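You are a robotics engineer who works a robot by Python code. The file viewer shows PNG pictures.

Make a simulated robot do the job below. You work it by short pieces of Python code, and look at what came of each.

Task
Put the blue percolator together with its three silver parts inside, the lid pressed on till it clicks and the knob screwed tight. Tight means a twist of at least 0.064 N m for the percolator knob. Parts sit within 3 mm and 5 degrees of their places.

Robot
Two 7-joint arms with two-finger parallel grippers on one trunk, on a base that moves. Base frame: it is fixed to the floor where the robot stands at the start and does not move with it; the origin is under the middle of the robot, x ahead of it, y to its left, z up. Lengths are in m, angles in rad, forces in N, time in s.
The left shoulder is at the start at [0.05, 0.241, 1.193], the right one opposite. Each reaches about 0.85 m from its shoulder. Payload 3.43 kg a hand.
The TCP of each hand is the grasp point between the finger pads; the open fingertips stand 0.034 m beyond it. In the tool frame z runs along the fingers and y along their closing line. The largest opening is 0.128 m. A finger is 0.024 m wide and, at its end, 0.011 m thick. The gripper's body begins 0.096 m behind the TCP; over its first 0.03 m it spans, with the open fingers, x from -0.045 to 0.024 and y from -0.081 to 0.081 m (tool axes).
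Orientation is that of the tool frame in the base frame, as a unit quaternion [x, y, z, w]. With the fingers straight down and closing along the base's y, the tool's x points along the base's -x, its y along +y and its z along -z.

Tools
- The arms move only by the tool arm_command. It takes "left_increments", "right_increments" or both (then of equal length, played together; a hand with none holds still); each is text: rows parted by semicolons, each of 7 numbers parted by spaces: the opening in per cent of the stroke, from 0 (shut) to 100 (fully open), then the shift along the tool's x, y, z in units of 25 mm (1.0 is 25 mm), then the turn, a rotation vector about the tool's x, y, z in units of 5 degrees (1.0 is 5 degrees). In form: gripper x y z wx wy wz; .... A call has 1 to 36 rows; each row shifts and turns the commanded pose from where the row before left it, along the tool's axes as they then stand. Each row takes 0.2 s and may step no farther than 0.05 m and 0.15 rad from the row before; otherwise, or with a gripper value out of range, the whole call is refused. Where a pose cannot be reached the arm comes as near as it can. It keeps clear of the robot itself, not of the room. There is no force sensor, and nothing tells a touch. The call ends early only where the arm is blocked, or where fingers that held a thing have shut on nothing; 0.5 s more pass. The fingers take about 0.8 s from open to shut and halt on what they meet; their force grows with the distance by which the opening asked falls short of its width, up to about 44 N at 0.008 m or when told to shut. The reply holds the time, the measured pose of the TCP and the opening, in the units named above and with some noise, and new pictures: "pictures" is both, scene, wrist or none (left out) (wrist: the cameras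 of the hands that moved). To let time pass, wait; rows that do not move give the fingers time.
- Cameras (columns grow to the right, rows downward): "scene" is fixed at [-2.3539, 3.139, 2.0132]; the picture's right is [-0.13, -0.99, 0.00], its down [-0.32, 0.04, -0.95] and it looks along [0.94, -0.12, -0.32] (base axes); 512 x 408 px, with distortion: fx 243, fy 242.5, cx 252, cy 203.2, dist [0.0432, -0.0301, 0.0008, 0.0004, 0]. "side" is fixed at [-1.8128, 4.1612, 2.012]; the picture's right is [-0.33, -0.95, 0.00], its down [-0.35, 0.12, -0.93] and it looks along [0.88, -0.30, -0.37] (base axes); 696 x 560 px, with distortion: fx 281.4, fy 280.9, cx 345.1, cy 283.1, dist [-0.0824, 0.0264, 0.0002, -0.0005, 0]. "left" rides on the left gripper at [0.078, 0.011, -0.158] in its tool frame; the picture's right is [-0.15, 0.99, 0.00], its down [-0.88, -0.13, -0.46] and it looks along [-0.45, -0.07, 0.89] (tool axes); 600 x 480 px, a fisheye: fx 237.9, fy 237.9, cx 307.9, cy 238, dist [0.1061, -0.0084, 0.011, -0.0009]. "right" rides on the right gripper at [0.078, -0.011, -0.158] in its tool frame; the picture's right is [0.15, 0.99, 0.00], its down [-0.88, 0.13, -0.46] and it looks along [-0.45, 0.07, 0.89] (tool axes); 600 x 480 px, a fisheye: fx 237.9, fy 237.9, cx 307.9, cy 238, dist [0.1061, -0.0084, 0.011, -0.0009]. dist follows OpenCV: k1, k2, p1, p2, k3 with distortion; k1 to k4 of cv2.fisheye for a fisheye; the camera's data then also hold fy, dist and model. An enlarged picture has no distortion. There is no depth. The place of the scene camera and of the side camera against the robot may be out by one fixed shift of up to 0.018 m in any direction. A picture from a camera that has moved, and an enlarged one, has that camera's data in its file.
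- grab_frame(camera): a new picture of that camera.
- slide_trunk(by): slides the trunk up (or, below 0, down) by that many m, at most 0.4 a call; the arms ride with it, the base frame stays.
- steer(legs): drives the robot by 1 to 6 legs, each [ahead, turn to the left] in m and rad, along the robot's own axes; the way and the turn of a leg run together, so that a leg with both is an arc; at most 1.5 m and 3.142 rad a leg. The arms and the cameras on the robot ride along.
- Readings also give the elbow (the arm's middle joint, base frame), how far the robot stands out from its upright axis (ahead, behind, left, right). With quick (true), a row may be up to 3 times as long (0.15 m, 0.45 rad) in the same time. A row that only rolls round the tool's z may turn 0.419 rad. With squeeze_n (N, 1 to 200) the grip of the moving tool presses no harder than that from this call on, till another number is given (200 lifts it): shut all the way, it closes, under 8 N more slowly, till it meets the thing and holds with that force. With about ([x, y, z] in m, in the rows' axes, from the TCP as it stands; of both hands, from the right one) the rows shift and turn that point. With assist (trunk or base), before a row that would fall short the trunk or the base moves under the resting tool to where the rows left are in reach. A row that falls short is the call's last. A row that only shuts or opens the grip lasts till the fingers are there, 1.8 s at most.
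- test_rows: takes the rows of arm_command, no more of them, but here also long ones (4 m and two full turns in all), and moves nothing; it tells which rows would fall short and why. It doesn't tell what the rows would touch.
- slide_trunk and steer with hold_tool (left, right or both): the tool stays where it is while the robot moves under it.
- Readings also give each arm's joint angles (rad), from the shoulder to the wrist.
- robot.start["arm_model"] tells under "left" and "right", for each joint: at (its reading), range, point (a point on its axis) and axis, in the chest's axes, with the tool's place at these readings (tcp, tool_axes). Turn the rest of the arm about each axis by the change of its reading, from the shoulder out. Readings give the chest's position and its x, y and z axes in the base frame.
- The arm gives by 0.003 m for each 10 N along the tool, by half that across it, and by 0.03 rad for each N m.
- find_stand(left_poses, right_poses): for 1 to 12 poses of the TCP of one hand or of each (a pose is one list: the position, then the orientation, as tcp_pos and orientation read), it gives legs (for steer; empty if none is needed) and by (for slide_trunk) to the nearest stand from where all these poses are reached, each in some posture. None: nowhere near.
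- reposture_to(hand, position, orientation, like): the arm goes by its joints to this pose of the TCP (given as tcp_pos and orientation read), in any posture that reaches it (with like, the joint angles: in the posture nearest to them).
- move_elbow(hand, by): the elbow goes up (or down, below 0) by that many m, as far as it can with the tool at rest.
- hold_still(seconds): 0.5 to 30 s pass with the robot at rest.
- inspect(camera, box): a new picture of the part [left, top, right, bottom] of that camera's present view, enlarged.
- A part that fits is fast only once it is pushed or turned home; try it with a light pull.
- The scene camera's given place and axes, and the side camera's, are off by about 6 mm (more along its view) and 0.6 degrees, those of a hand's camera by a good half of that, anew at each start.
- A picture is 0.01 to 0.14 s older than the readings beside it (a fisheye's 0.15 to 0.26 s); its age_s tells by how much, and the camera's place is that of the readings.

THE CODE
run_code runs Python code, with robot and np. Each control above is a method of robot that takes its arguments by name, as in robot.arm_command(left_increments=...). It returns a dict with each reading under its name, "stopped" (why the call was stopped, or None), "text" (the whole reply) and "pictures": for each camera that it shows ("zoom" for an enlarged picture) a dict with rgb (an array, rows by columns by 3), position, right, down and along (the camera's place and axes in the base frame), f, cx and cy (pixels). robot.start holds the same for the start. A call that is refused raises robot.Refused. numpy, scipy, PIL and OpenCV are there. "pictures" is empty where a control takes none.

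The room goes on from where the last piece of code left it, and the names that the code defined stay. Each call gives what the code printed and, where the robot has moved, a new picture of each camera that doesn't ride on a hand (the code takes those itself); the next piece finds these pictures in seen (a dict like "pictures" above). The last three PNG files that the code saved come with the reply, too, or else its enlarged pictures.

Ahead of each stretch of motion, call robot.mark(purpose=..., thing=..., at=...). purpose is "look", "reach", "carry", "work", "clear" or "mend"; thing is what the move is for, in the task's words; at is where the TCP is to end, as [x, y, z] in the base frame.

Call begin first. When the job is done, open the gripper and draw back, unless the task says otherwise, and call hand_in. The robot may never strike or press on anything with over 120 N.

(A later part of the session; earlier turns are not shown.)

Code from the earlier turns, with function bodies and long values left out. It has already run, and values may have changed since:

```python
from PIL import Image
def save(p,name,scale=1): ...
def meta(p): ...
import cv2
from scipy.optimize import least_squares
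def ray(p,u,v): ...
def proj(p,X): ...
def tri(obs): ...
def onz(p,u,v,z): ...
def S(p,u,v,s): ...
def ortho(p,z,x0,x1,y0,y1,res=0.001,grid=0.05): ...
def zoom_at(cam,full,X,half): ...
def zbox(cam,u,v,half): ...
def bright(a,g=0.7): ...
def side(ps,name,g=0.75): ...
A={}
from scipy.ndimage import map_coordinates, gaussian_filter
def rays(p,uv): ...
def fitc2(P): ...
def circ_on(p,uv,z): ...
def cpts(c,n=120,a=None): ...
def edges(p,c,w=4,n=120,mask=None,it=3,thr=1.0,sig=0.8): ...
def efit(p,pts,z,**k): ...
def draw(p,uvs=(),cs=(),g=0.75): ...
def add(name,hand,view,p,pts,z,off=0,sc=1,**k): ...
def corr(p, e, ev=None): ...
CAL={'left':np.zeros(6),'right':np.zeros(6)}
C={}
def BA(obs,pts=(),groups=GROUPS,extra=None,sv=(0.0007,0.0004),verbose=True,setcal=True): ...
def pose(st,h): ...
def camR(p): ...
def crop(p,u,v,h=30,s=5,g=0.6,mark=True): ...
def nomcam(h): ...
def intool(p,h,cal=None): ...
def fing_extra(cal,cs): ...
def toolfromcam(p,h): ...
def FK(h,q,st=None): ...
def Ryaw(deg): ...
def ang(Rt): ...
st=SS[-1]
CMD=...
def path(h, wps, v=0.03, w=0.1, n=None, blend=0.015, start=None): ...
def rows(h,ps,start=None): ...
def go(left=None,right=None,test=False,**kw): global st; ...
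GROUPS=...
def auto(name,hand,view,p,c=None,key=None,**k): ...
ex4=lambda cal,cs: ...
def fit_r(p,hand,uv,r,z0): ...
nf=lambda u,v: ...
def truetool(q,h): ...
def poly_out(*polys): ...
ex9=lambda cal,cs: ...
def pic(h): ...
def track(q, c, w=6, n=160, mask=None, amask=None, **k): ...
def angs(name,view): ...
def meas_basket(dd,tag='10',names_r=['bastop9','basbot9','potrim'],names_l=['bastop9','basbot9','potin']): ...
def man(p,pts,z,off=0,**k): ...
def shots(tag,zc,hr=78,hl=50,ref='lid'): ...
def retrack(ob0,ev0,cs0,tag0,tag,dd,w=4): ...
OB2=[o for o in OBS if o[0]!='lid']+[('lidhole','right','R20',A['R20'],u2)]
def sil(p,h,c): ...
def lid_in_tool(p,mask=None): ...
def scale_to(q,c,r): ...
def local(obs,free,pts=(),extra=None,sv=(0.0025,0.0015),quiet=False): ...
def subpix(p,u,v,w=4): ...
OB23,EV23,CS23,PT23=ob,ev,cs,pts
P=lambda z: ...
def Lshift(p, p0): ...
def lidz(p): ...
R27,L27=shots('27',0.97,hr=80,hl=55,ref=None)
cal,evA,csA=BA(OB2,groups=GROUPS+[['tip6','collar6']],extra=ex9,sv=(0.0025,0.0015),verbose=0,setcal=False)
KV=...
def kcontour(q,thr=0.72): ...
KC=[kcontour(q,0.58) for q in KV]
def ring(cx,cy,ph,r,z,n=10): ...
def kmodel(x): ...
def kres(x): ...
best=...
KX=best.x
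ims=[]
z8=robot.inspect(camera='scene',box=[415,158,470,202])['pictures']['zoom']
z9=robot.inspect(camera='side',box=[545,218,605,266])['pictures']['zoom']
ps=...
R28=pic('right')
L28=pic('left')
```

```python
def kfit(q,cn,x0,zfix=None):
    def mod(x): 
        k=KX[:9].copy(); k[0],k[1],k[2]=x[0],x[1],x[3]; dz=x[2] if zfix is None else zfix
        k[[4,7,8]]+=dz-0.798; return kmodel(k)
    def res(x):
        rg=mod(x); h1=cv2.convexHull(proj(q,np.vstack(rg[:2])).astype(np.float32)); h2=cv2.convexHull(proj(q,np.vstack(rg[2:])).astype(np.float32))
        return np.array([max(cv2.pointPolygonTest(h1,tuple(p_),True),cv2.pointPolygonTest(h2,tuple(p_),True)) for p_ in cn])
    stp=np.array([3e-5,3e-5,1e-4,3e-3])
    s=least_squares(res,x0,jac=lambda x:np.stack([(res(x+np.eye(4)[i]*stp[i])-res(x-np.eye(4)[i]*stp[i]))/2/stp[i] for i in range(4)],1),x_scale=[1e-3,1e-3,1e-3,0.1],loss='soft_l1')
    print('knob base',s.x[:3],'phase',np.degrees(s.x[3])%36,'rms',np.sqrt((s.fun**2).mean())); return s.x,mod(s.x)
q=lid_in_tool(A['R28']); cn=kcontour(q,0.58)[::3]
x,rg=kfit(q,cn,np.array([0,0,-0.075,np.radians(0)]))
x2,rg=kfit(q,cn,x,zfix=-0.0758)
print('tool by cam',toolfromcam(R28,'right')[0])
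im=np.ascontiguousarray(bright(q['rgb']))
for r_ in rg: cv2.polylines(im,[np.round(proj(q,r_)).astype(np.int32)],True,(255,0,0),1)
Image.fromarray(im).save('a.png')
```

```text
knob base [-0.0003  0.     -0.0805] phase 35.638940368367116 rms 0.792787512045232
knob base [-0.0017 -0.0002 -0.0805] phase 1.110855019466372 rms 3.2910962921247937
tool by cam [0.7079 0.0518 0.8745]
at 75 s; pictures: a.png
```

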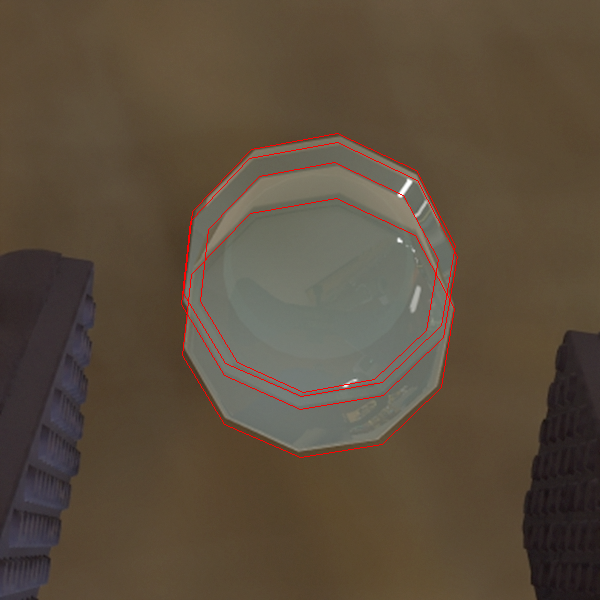

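```python
A['L28k']=zoom_at('left',L28,[0.70,0.045,0.825],14)
q=corr(A['L28k'],CAL['left'])
im=np.ascontiguousarray(bright(q['rgb']))
for r_ in kmodel(KX): cv2.polylines(im,[np.round(proj(q,r_)).astype(np.int32)],True,(255,0,0),1)
Rt=pose(st,'right')[1]; F=np.diag([-1.,1,-1])
for xx,col in ((np.array([-0.0003,0,-0.0805]),(0,255,0)),(np.array([-0.0017,-0.0002,-0.0758]),(255,255,0))):
    t=np.array([KX[0],KX[1],0.798])-Rt@F@xx
    for sg in(-1,1):
        X=[t+Rt@np.array([sx*0.0117,sg*0.0246,zz]) for sx,zz in((-1,0),(-1,0.0337),(1,0.0337),(1,0))]
        cv2.polylines(im,[np.round(proj(q,X)).astype(np.int32)],False,col,1)
Image.fromarray(im).resize((1200,1200),Image.BICUBIC).save('a.png')
```

```text
at 75 s; pictures: a.png
```

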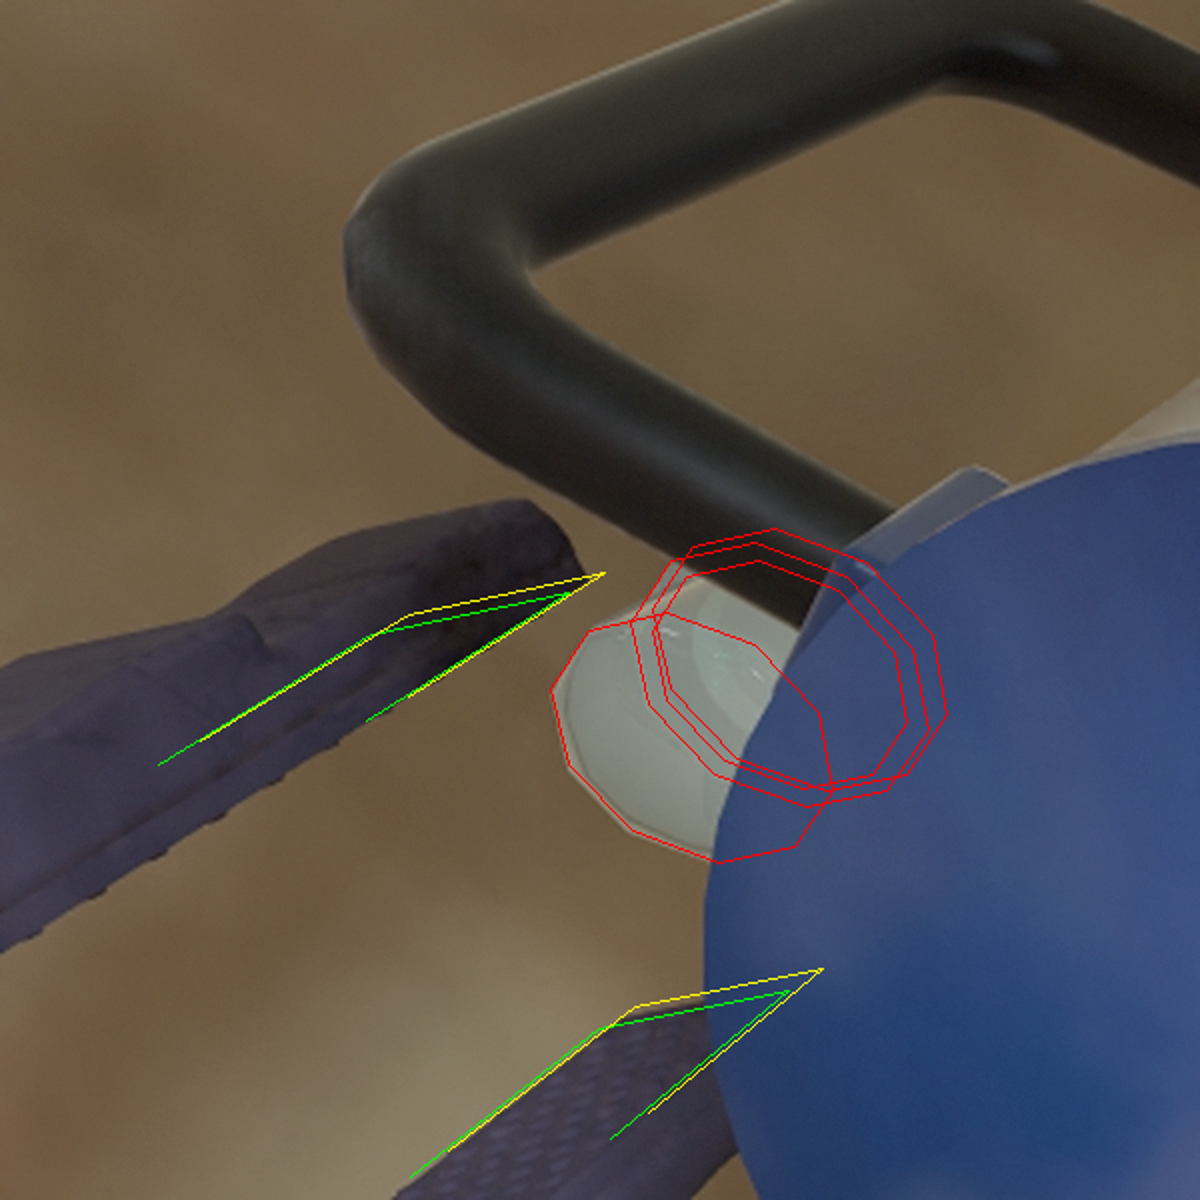

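```python
KX[[3,5,6]]*=0.986
ps=path('right',[(CMD['right'][0]+[0.0007,-0.001,-0.0338],None,None)],v=0.016)
ps+=[(ps[-1][0],ps[-1][1],0.)]
go(right=ps,squeeze_n=25)
R29=pic('right'); A['R29']=zbox('right',308,212,36)
side([A['R29']],'a.png')
s0=CMD['right']
psK=path('right',[([0.711,0.049,0.95],Ryaw(135),None),([0.70,0.066,1.055],Ryaw(180),None),([0.628,0.183,1.058],Ryaw(244),None),([0.6258,0.1862,1.036],Ryaw(248),None)],v=0.035,w=0.135,blend=0.012)
for p_ in psK: print(p_[0],round(ang(p_[1])[0],1))
go(right=psK,test=True)
```

```text
t 77.7 right cmd [0.7098 0.0512 0.8382] read-cmd mm [-0.1 -0.6  0.7] fk-cmd [-1.  -1.3  2.1] ang [123.54  -0.01   0.26] w 0.0321 
    elbow [0.5852, -0.216, 1.1252] q [1.367, 0.072, -1.66, 1.201, 1.417, -1.398, -0.949] chest [0.218, 0.0048, 1.1943]
[0.7099 0.051  0.8498] 124.8
[0.7102 0.0505 0.873 ] 127.2
[0.7105 0.0498 0.9079] 130.7
[0.7108 0.0494 0.9418] 134.5
[0.7095 0.0513 0.9642] 141.1
[0.7076 0.0542 0.9822] 148.8
[0.7057 0.0571 1.0002] 156.5
[0.7039 0.06   1.0181] 164.2
[0.702  0.0629 1.0361] 171.9
[0.6993 0.0671 1.0521] 179.6
[0.6918 0.0794 1.0553] -172.7
[0.6831 0.0935 1.0557] -165.0
[0.6744 0.1075 1.0561] -157.3
[0.6658 0.1216 1.0564] -149.6
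[0.6571 0.1357 1.0568] -141.9
[0.6484 0.1498 1.0571] -134.2
[0.6398 0.1639 1.0575] -126.5
[0.6312 0.1777 1.057 ] -118.8
[0.6271 0.1842 1.0462] -114.1
[0.6258 0.1862 1.036 ] -112.0
every row is in reach
at 78 s; pictures: scene, side, a.png
```

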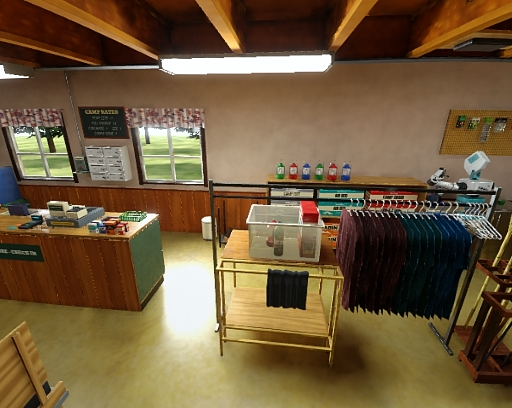

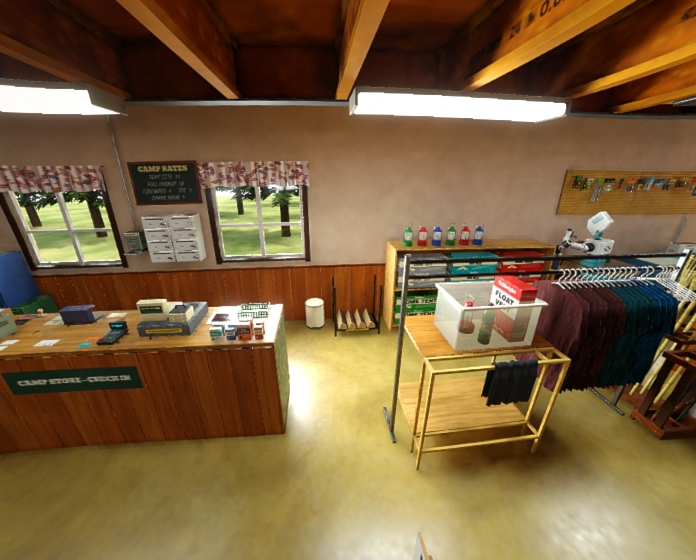

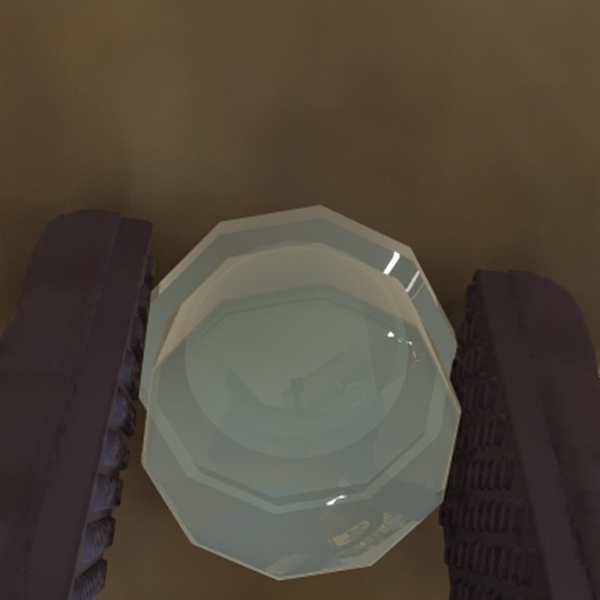

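```python
def kcont2(q):
    a=cv2.GaussianBlur(np.asarray(q['rgb'],np.float32),(0,0),1.0); g=a[...,1]
    return g
def kedges(q,x,w=6,mask=None):
    k=KX[:9].copy(); k[0],k[1],k[2]=x[0],x[1],x[3]; k[[4,7,8]]+=x[2]-0.798; rg=kmodel(k)
    hs=[cv2.convexHull(proj(q,np.vstack(r_)).astype(np.float32)) for r_ in (rg[:2],rg[2:])]
    im=gaussian_filter(np.asarray(q['rgb'],float),(0.8,0.8,0))[...,1]; out=[]; s=np.arange(-w,w+.01,.25)
    for i,h in enumerate(hs):
        V=h[:,0].astype(float); cen=V.mean(0)
        for a,b in zip(V,np.roll(V,-1,0)):
            Ln=np.linalg.norm(b-a)
            if Ln<15: continue
            n=np.array([(b-a)[1],-(b-a)[0]])/Ln; n*=np.sign(n@(a-cen))
            for t in np.arange(5,Ln-5,5):
                p_=a+(b-a)*t/Ln
                if cv2.pointPolygonTest(hs[1-i],tuple(p_),True)>-3 or (mask and not mask(*p_)) or not(8<p_[0]<592 and 8<p_[1]<592): continue
                pts=p_+s[:,None]*n; g=map_coordinates(im,[pts[:,1]-.5*n[1],pts[:,0]-.5*n[0]],order=1)-map_coordinates(im,[pts[:,1]+.5*n[1],pts[:,0]+.5*n[0]],order=1)
                out.append(pts[g.argmax()])
    return np.array(out)
q=lid_in_tool(A['R29']); x=np.array([0,0,-0.0436,0.])
for w in (16,8,4): cn=kedges(q,x,w); x,rg=kfit(q,cn,x)
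KT=x.copy()
robot.mark(purpose='carry',thing='percolator knob',at=[0.6258,0.1862,1.024])
go(right=psK)
R30,L30=shots('30',0.975,hr=80,hl=55,ref=None)
A['R30k']=zbox('right',308,212,36); A['L30k']=zoom_at('left',L30,[0.6255,0.186,0.995],18)
side([A['R30k'],A['L30k']],'b.png')
```

```text
knob base [-0.0004 -0.     -0.0406] phase 34.607054291587794 rms 9.46481973797602
knob base [-0.0014 -0.0002 -0.0382] phase 0.1540211156285426 rms 4.524069976603539
knob base [-0.0018 -0.0001 -0.0371] phase 0.9224354520833545 rms 2.520539446020179
t 82.1 right cmd [0.6258 0.1862 1.036 ] read-cmd mm [0.  0.2 1.5] fk-cmd [-0.5 -0.1  1.3] ang [-112.18    0.16    0.03] w 0.0321 
    elbow [0.5603, -0.1048, 1.2339] q [1.695, -0.309, -1.447, 1.047, 1.634, -1.703, -2.906] chest [0.2186, 0.0048, 1.194]
at 82 s; pictures: scene, side, a.png, b.png
```

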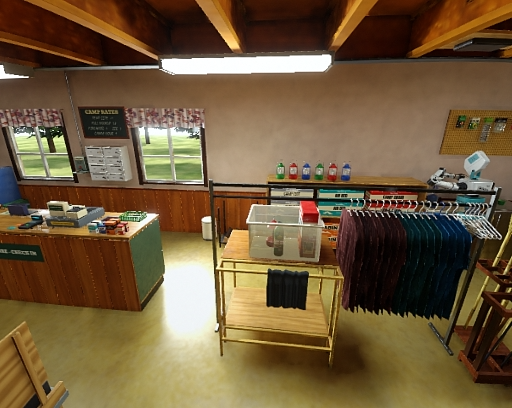

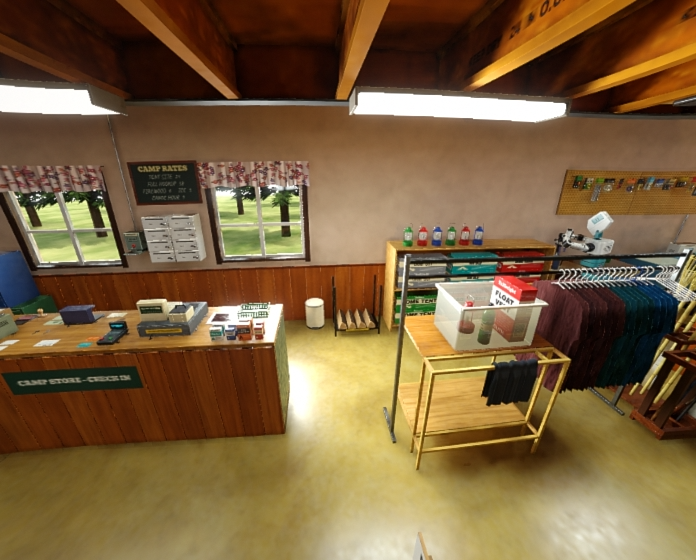

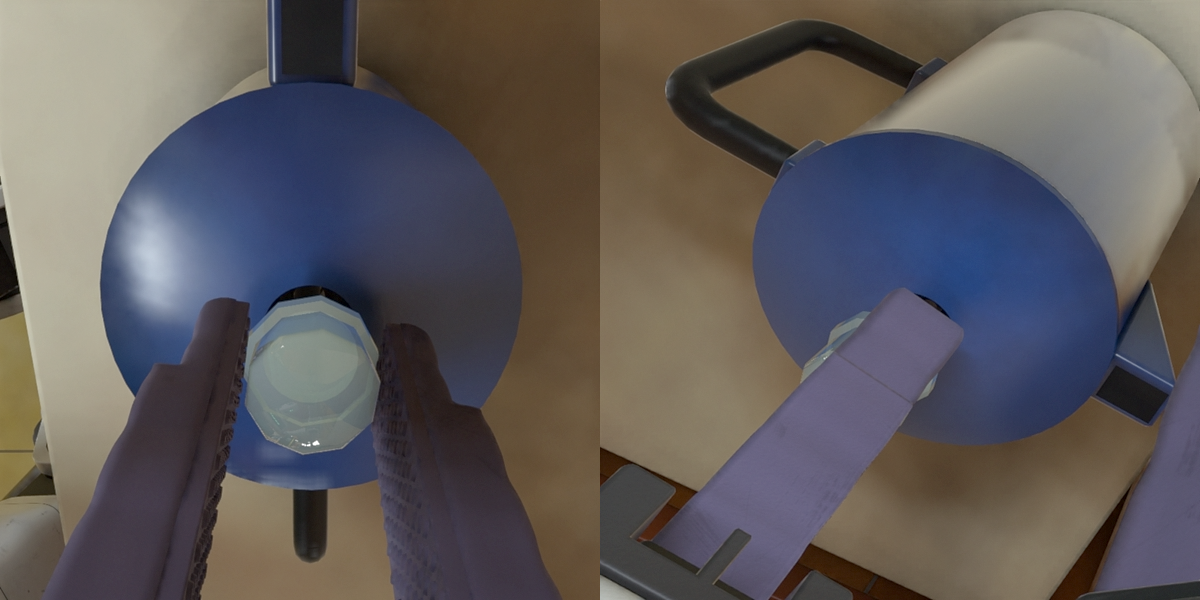

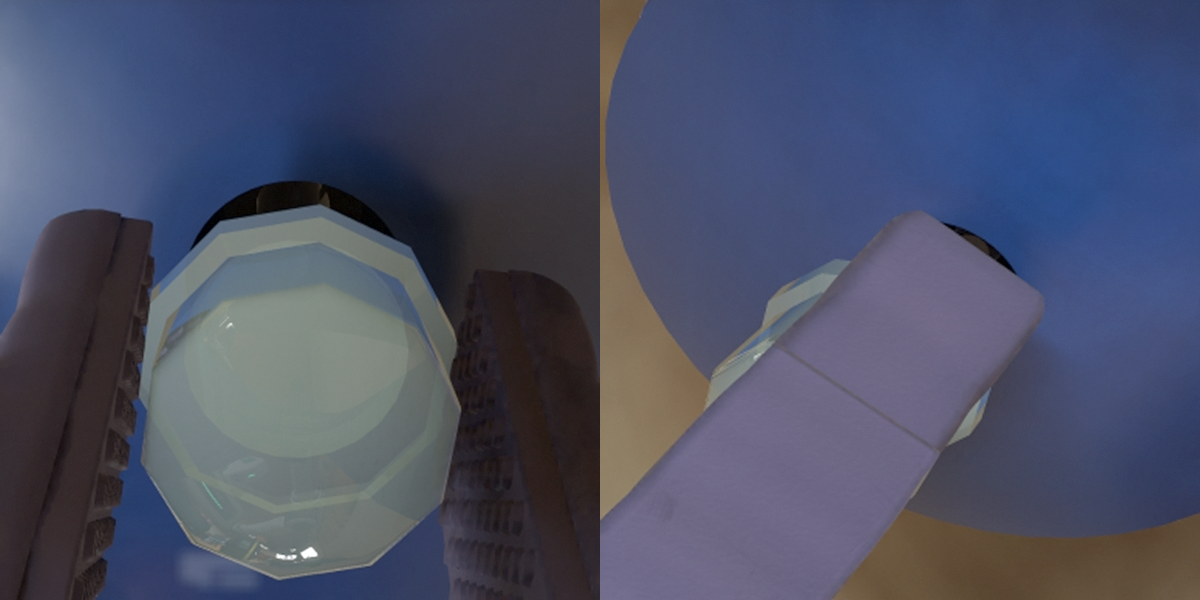

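```python
C['ldS']=np.array([0.6255,0.1863,0.966,0.0616]); C['lhS']=np.array([0.6255,0.1863,0.984,0.01297])
ob=[('ldS','right','R30',A['R30'],man(A['R30'],[(101,285),(120,200),(130,380),(505,205),(523,285),(490,395),(300,489)],0.966,w=2.5,n=160,mask=lambda u,v:(195<v<385) or (235<u<370 and v>400))),
('lhS','right','R30',A['R30k'],man(A['R30k'],[(198,237),(235,197),(295,181),(355,196),(388,228)],0.984,w=2.5,n=200,thr=0.3,mask=lambda u,v:v<228)),
('ldS','left','L30',A['L30'],man(A['L30'],[(752,255),(765,200),(795,360),(910,436),(975,445),(1050,428),(1085,402)],0.966,off=600,w=2.5,n=160,mask=lambda u,v:(u<197 and 185<v<365) or (305<u<487 and v>395)))]
pts=[('spA','left','L30',A['L30'],(548.5,422.5)),('spB','left','L30',A['L30'],(569,394))]
ev,_=local(ob,{},pts)
qR=corr(A['R30k'],CAL['right'],ev['R30']); qL=corr(A['L30k'],CAL['left'],ev['L30'])
tT,RT=truetool(qR,'right'); print('tool',tT,ang(RT))
VO=[(qR,3,[(222,221),(320,205),(412,246)]),(qR,2,[(218,233),(319,217),(412,258)]),(qR,0,[(141,462),(193,545),(280,579),(371,567),(442,503),(461,407)]),
    (qL,2,[(168,301),(371,435)]),(qL,0,[(110,377)]),(qL,3,[(237,259),(384,421)])]
def kk(x): return [x[0],x[1],x[3],x[4],x[2]+x[6],0.0145,x[5],x[2],x[2]+x[7]]
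def vres(x):
    rg=kmodel(kk(x)); r=[]
    for q,i,vs in VO:
        uv=proj(q,rg[i])
        for v in vs: d=uv-v; r+=list(d[np.argmin((d**2).sum(1))])
    return np.r_[r,(x[4]-0.0155)/0.0003,(x[5]-0.0169)/0.0003,(x[6]-0.0224)/0.0005]
s=least_squares(vres,np.array([tT[0],tT[1],tT[2]-0.038,np.radians(248),0.0155,0.0169,0.0224,0.003]),x_scale=[1e-3]*3+[.1]+[1e-3]*4,loss='soft_l1'); print(s.x,np.round(s.fun,1))
KS=s.x.copy(); print('flange bottom - tool',s.x[:3]-tT,'in tool',RT.T@(s.x[:3]-tT),'vs hole',s.x[:3]-C['lhS'][:3])
ims=[]
for q in(qR,qL):
    im=draw(q,cs=[C['lhS'],np.r_[s.x[:2],s.x[2]-0.0034,0.012]])
    for r_ in kmodel(kk(s.x)): cv2.polylines(im,[np.round(proj(q,r_)).astype(np.int32)],True,(255,255,0),1)
    ims.append(im)
Image.fromarray(np.concatenate(ims,1)).resize((1800,900)).save('a.png')
```

```text
ldS R30 68 0.09; lhS R30 51 0.02; ldS L30 43 0.05; spA L30 0.09; spB L30 0.06; 
L30 [-0.      0.0005  0.001   0.0002  0.0001 -0.0003]
R30 [ 0.0003 -0.0007 -0.0004  0.     -0.0006 -0.0024]
tool [0.6265 0.1873 1.0396] [-112.14      0.1326    0.0869]
[0.6261 0.1856 1.0027 4.3488 0.0157 0.017  0.0222 0.0041] [-0.3 -0.1  0.7 -1.8 -1.  -1.3  2.   0.6  1.8 -1.4  0.7 -0.3 -0.3  4.8 -2.6 -1.1 -1.6  1.6  2.2 -1.7 -0.1 -0.4 -2.9  6.4 -0.2  3.8 -0.3 -1.4  0.5
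 -0.5 -3.1  1.5 -2.  -2.5  0.8  0.2 -0.3]
flange bottom - tool [-0.0005 -0.0017 -0.0368] in tool [-0.0017  0.0003  0.0368] vs hole [ 0.0006 -0.0007  0.0187]
at 82 s; pictures: a.png
```

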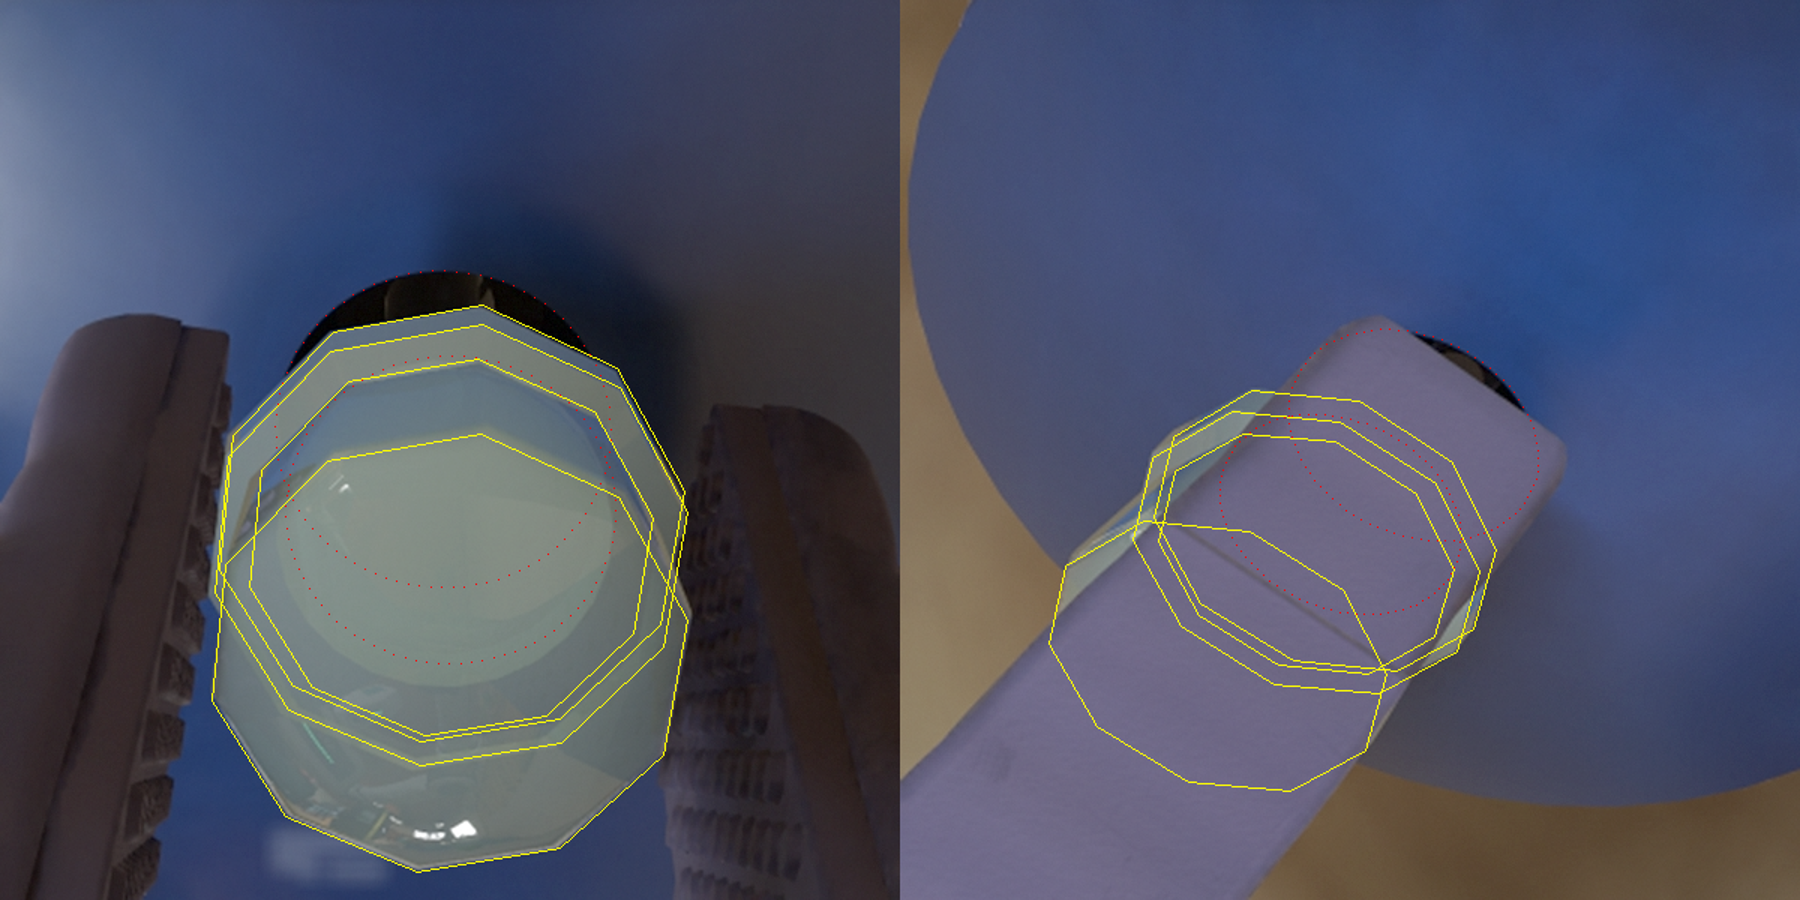

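```python
KO=np.array([-0.0017,0.0003,0.0368])
def fmask(p):
    # pixels not covered by the right fingers
    n_=intool(p,'right'); polys=[]
    for sg in(-1,1):
        X=[[sx*0.013,sg*y,z] for sx in(-1,1) for y,z in((0.015,0.035),(0.027,0.035),(0.032,0.008),(0.038,-0.03),(0.04,-0.09),(0.015,-0.09))]
        polys.append(cv2.convexHull(proj(n_,X).astype(np.float32)))
    return lambda u,v: all(cv2.pointPolygonTest(h,(float(u),float(v)),True)<-5 for h in polys)
def meas_knob(show=True):
    Rf=pic('right'); p=zbox('right',308,205,85); A['Rk']=p
    q=corr(p,CAL['right']); c=C['ldS']; a0=np.degrees(np.arctan2(*(c[:2]-q['position'][:2])[::-1]))
    uv,_,sd=track(q,c,w=12,n=200,mask=fmask(p),amask=lambda a:abs((a-a0+180)%360-180)<112,it=4)
    ev,_=local([('ldS','right','R',p,uv)],{},quiet=True,sv=(0.0015,0.003))
    q=corr(p,CAL['right'],ev['R']); t,Rt=truetool(q,'right'); k=t+Rt@KO
    print('n',len(uv),'sd %.2f'%(sd*1e3),'flange-hole mm',np.round(1e3*(k-C['lhS'][:3]),2),'tool-cmd',np.round(1e3*(t-CMD['right'][0]),1),'ang',np.round(ang(Rt),2))
    A['Rkk']=zbox('right',308,212,36); A['Lk']=robot.inspect(camera='left',box=LBOX)['pictures']['zoom']
    if show: Image.fromarray(np.concatenate([draw(p,[uv]),bright(A['Rkk']['rgb']),bright(A['Lk']['rgb'])],1)).save('a.png')
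    return k-C['lhS'][:3]
u,v=proj(L30,[0.624,0.187,0.97])[0]; LBOX=[int(u-55),int(v-55),int(u+55),int(v+55)]
e=meas_knob()
go(right=path('right',[(CMD['right'][0]+[-0.0006,0.0007,-0.0125],None,None)],n=3))
e=meas_knob()
```

```text
n 70 sd 0.09 flange-hole mm [ 0.58 -0.6  18.85] tool-cmd [0.7 1.1 3.6] ang [-112.14    0.1     0.07]
t 83.2 right cmd [0.6252 0.1869 1.0235] read-cmd mm [ 0.2 -1.2  1.1] fk-cmd [ 0.2 -0.6  1. ] ang [-112.02   -0.1     0.06] w 0.0321 
    elbow [0.5639, -0.105, 1.2239] q [1.672, -0.305, -1.463, 1.063, 1.616, -1.684, -2.897] chest [0.2186, 0.0049, 1.194]
n 69 sd 0.07 flange-hole mm [0.26 0.02 3.95] tool-cmd [0.9 1.  1.3] ang [-112.14   -0.09    0.1 ]
at 83 s; pictures: scene, side, a.png
```

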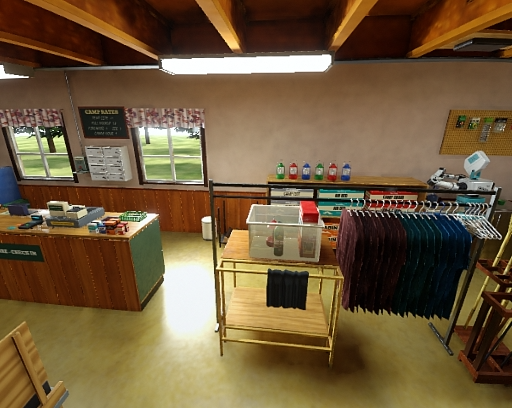

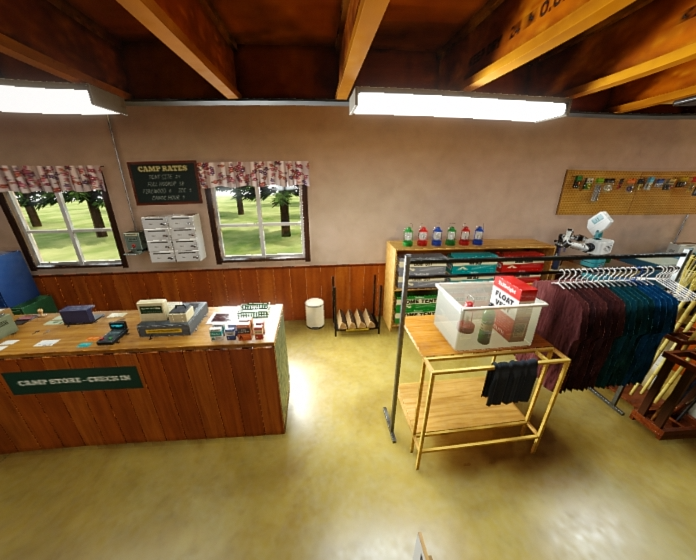

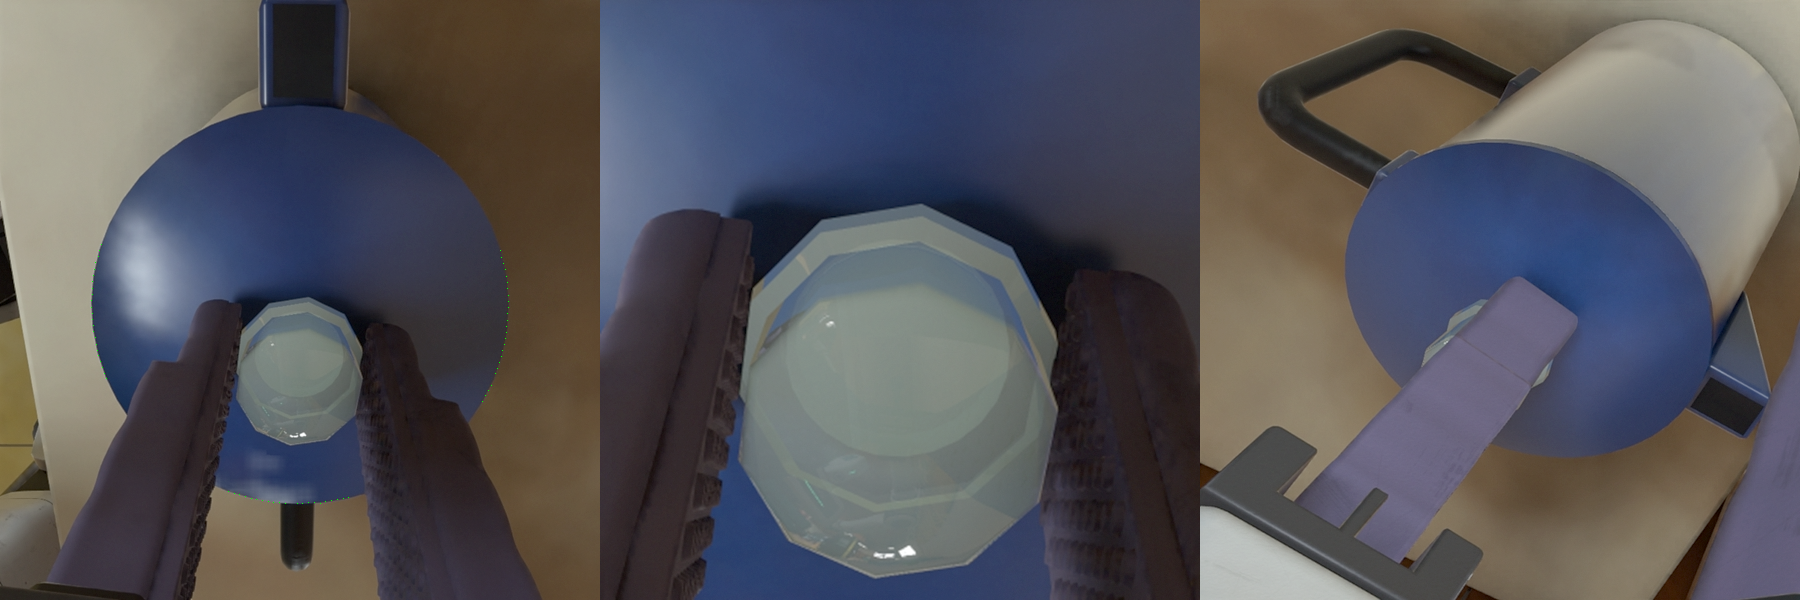

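```python
go(right=path('right',[(CMD['right'][0]+[-0.0002,0,-0.005],None,None)],n=3))
e=meas_knob()
```

```text
t 84.0 right cmd [0.625  0.1869 1.0185] read-cmd mm [ 0.3 -1.2  6.1] fk-cmd [ 0.  -0.3  6. ] ang [-112.02   -0.19    0.13] w 0.0321 
    elbow [0.56, -0.1057, 1.224] q [1.67, -0.307, -1.461, 1.059, 1.614, -1.686, -2.899] chest [0.218, 0.0049, 1.1939]
n 69 sd 0.08 flange-hole mm [ 0.42 -0.03  3.88] tool-cmd [1.2 1.  6.2] ang [-112.15   -0.14    0.1 ]
at 84 s; pictures: scene, side, a.png
```

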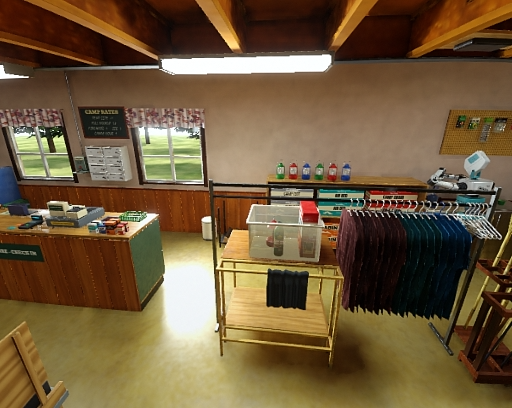

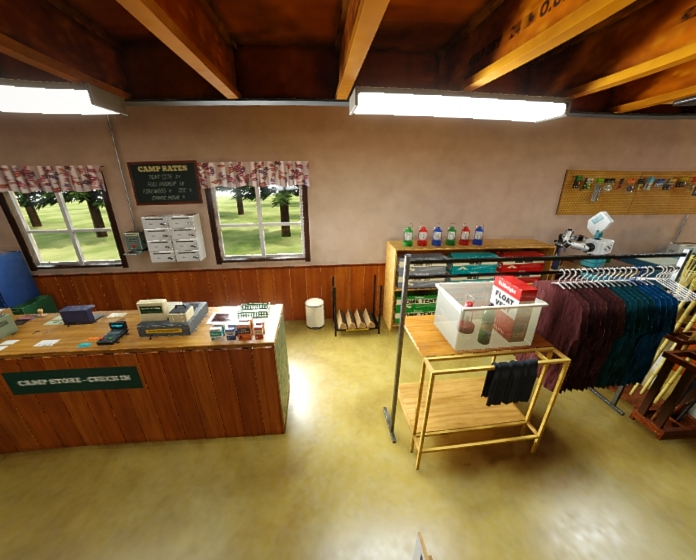

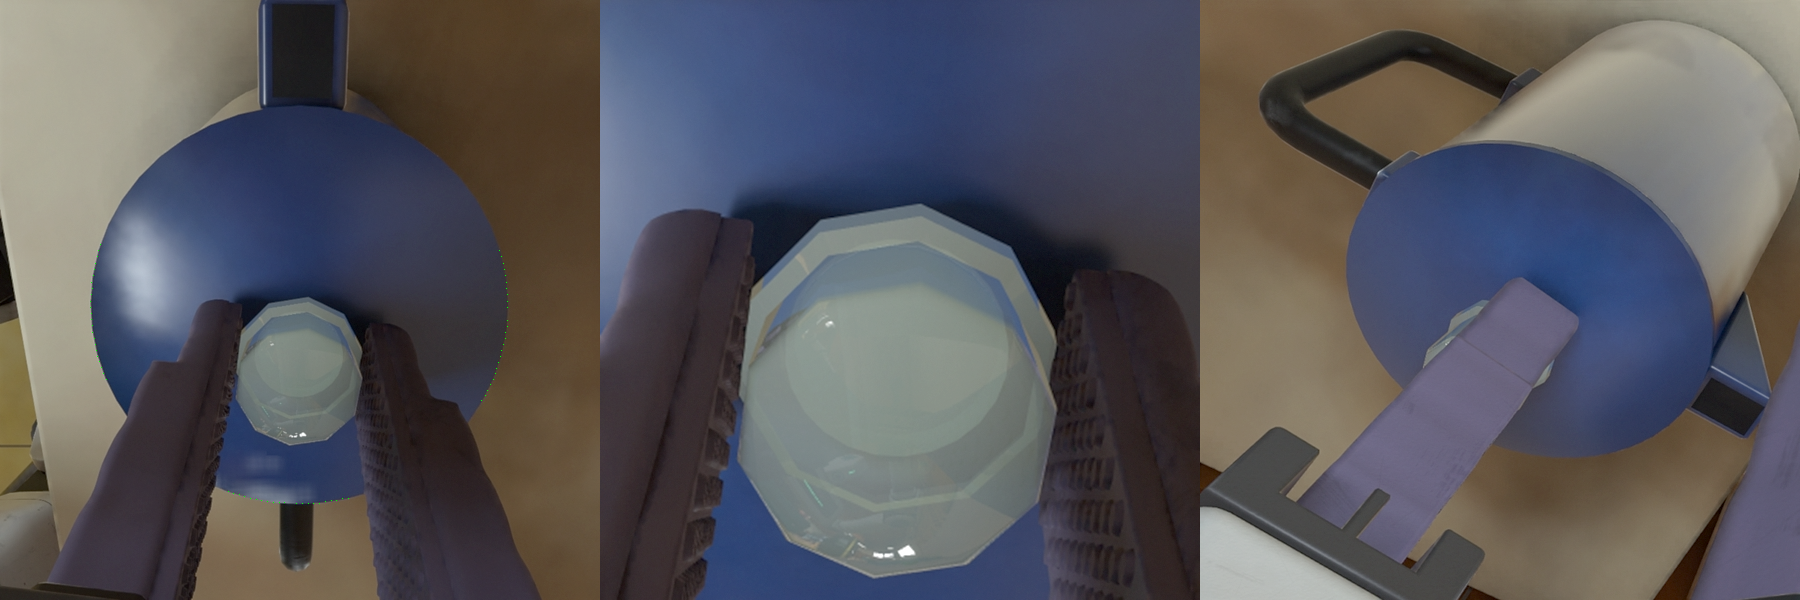

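```python
robot.mark(purpose='work',thing='percolator knob',at=[0.625,0.186,1.02])
YAW=248.
KXY=np.array([KO[0],KO[1],0.])
def screw(deg,d=(0,0,0),step=8.2,grip=0.,**kw):
    global YAW
    c0=CMD['right'][0]+Ryaw(YAW)@KXY; n=int(np.ceil(abs(deg)/step))+1
    sp=np.minimum(np.minimum(np.arange(1,n+1),np.arange(n,0,-1)),2.) if n>2 else np.ones(n); u=np.cumsum(sp)/sp.sum()
    ps=[(c0+np.array(d)*k-Ryaw(YAW-deg*k)@KXY,Ryaw(YAW-deg*k),grip) for k in u]
    go(right=ps,**kw); YAW-=deg; print('yaw',YAW,'turned',248-YAW)
Lk0=A['Lk']
screw(120,d=(-0.0004,0,0))
e=meas_knob()
```

```text
t 87.7 right cmd [0.6255 0.1841 1.0185] read-cmd mm [-1.   0.1  5.3] fk-cmd [ 0.  -0.2  6.4] ang [127.95   0.15  -0.05] w 0.0321 
    elbow [0.5615, -0.1104, 1.2318] q [1.702, -0.298, -1.497, 1.065, 1.665, -1.663, -0.806] chest [0.2184, 0.0044, 1.1921]
yaw 128.0 turned 120.0
n 69 sd 0.10 flange-hole mm [-0.28 -0.33  2.85] tool-cmd [1.  0.8 5.1] ang [127.81   0.08  -0.08]
at 88 s; pictures: scene, side, a.png
```

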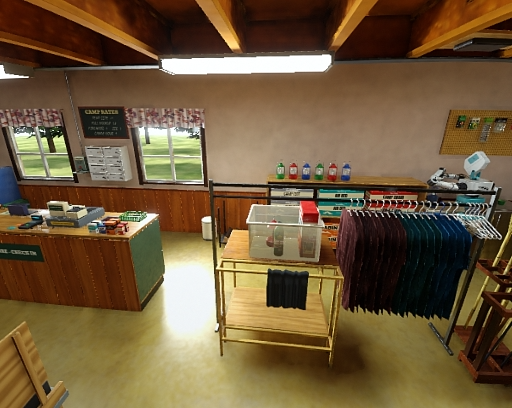

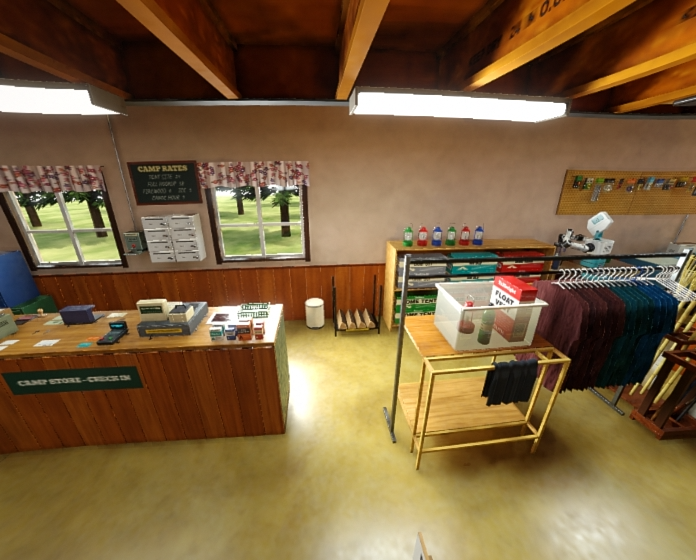

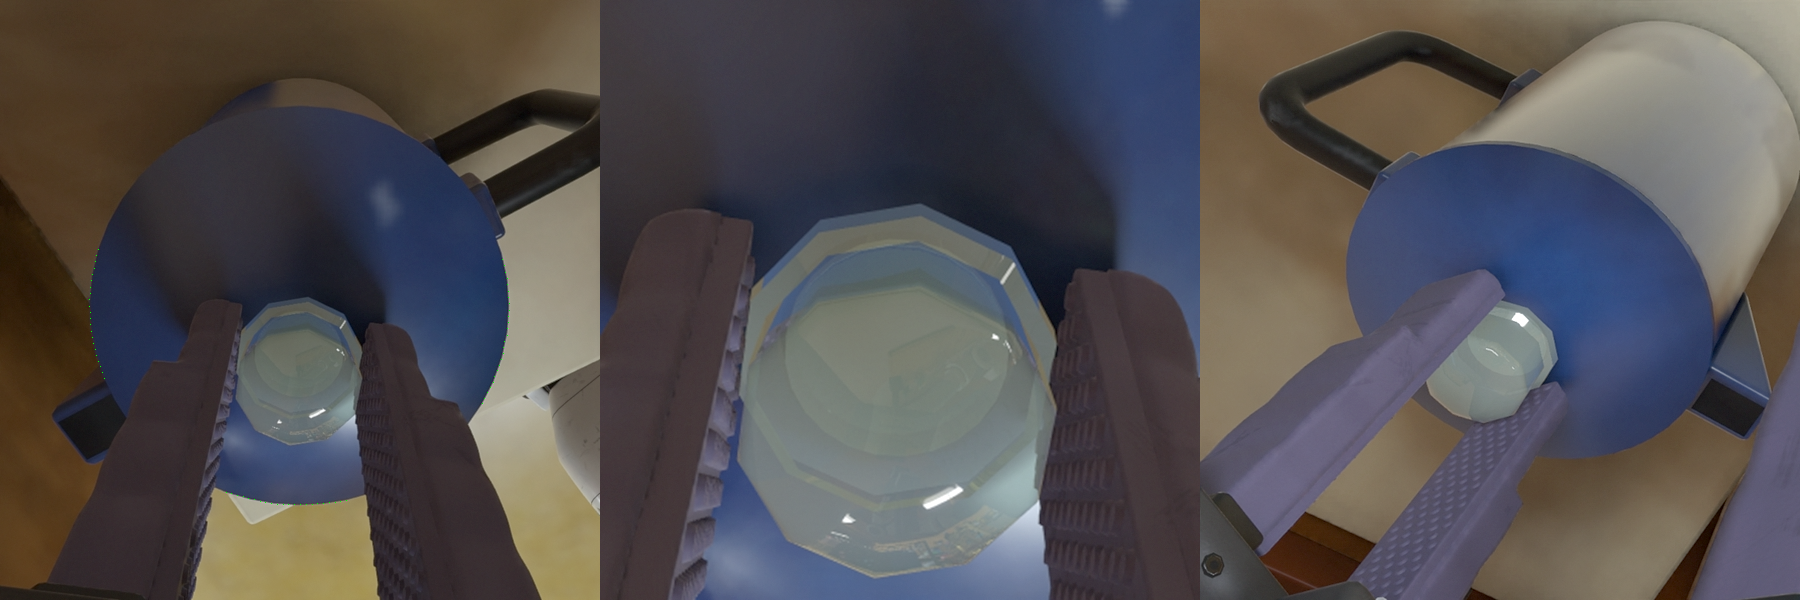

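```python
screw(130,d=(0.0001,0.0002,-0.0005))
e=meas_knob()
```

```text
t 91.5 right cmd [0.6226 0.1852 1.018 ] read-cmd mm [1.2 0.6 4.9] fk-cmd [0.6 1.  4. ] ang [-2.18 -0.12  0.23] w 0.0321 
    elbow [0.5601, -0.1108, 1.2404] q [1.742, -0.293, -1.557, 1.079, 1.733, -1.614, 1.468] chest [0.2184, 0.0061, 1.1912]
yaw -2.0 turned 250.0
n 67 sd 0.08 flange-hole mm [-0.28  0.46  1.65] tool-cmd [0.9 1.3 4.5] ang [-2.23 -0.02  0.1 ]
at 91 s; pictures: scene, side, a.png
```

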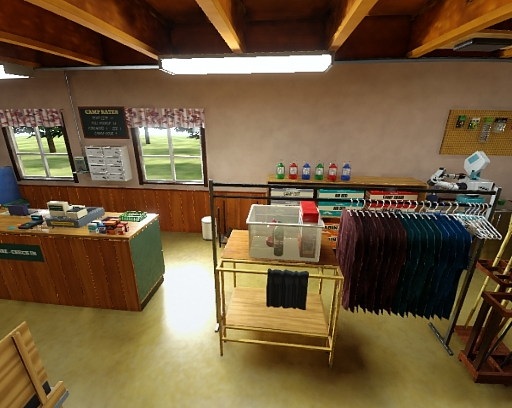

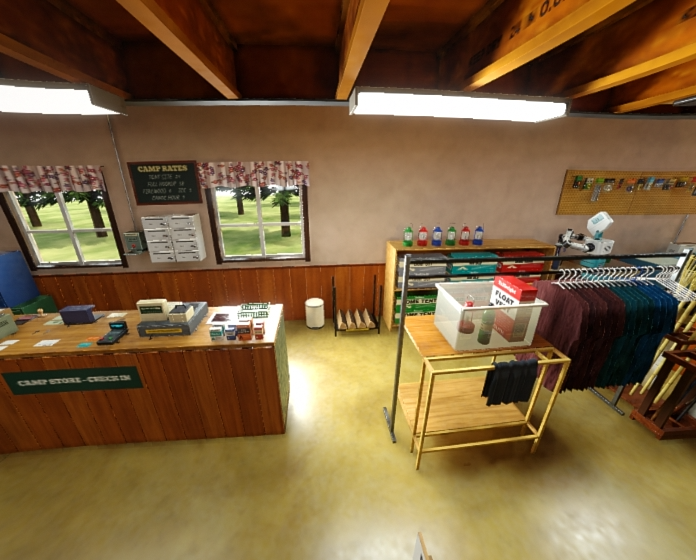

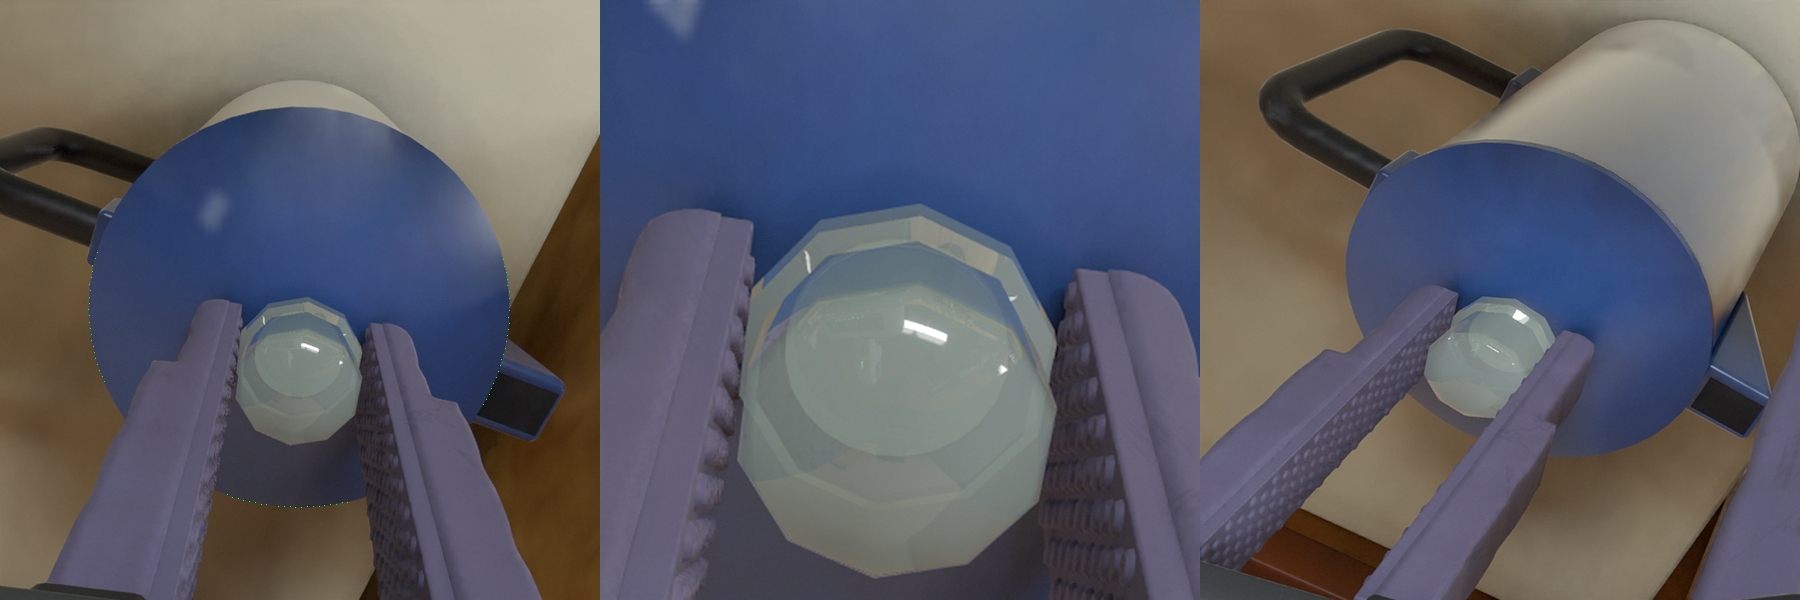

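```python
screw(40,d=(0.0001,-0.0002,-0.0003))
e=meas_knob()
```

```text
t 93.0 right cmd [0.623  0.1861 1.0177] read-cmd mm [1.4 0.2 4.5] fk-cmd [ 1.7 -0.2  4.2] ang [-42.09   0.17   0.19] w 0.0321 
    elbow [0.5626, -0.1068, 1.2474] q [1.749, -0.297, -1.576, 1.073, 1.751, -1.599, 2.159] chest [0.2198, 0.0047, 1.1935]
yaw -42.0 turned 290.0
n 61 sd 0.08 flange-hole mm [0.4  0.23 1.35] tool-cmd [1.5 1.2 4.5] ang [-42.14   0.11   0.26]
at 93 s; pictures: scene, side, a.png
```

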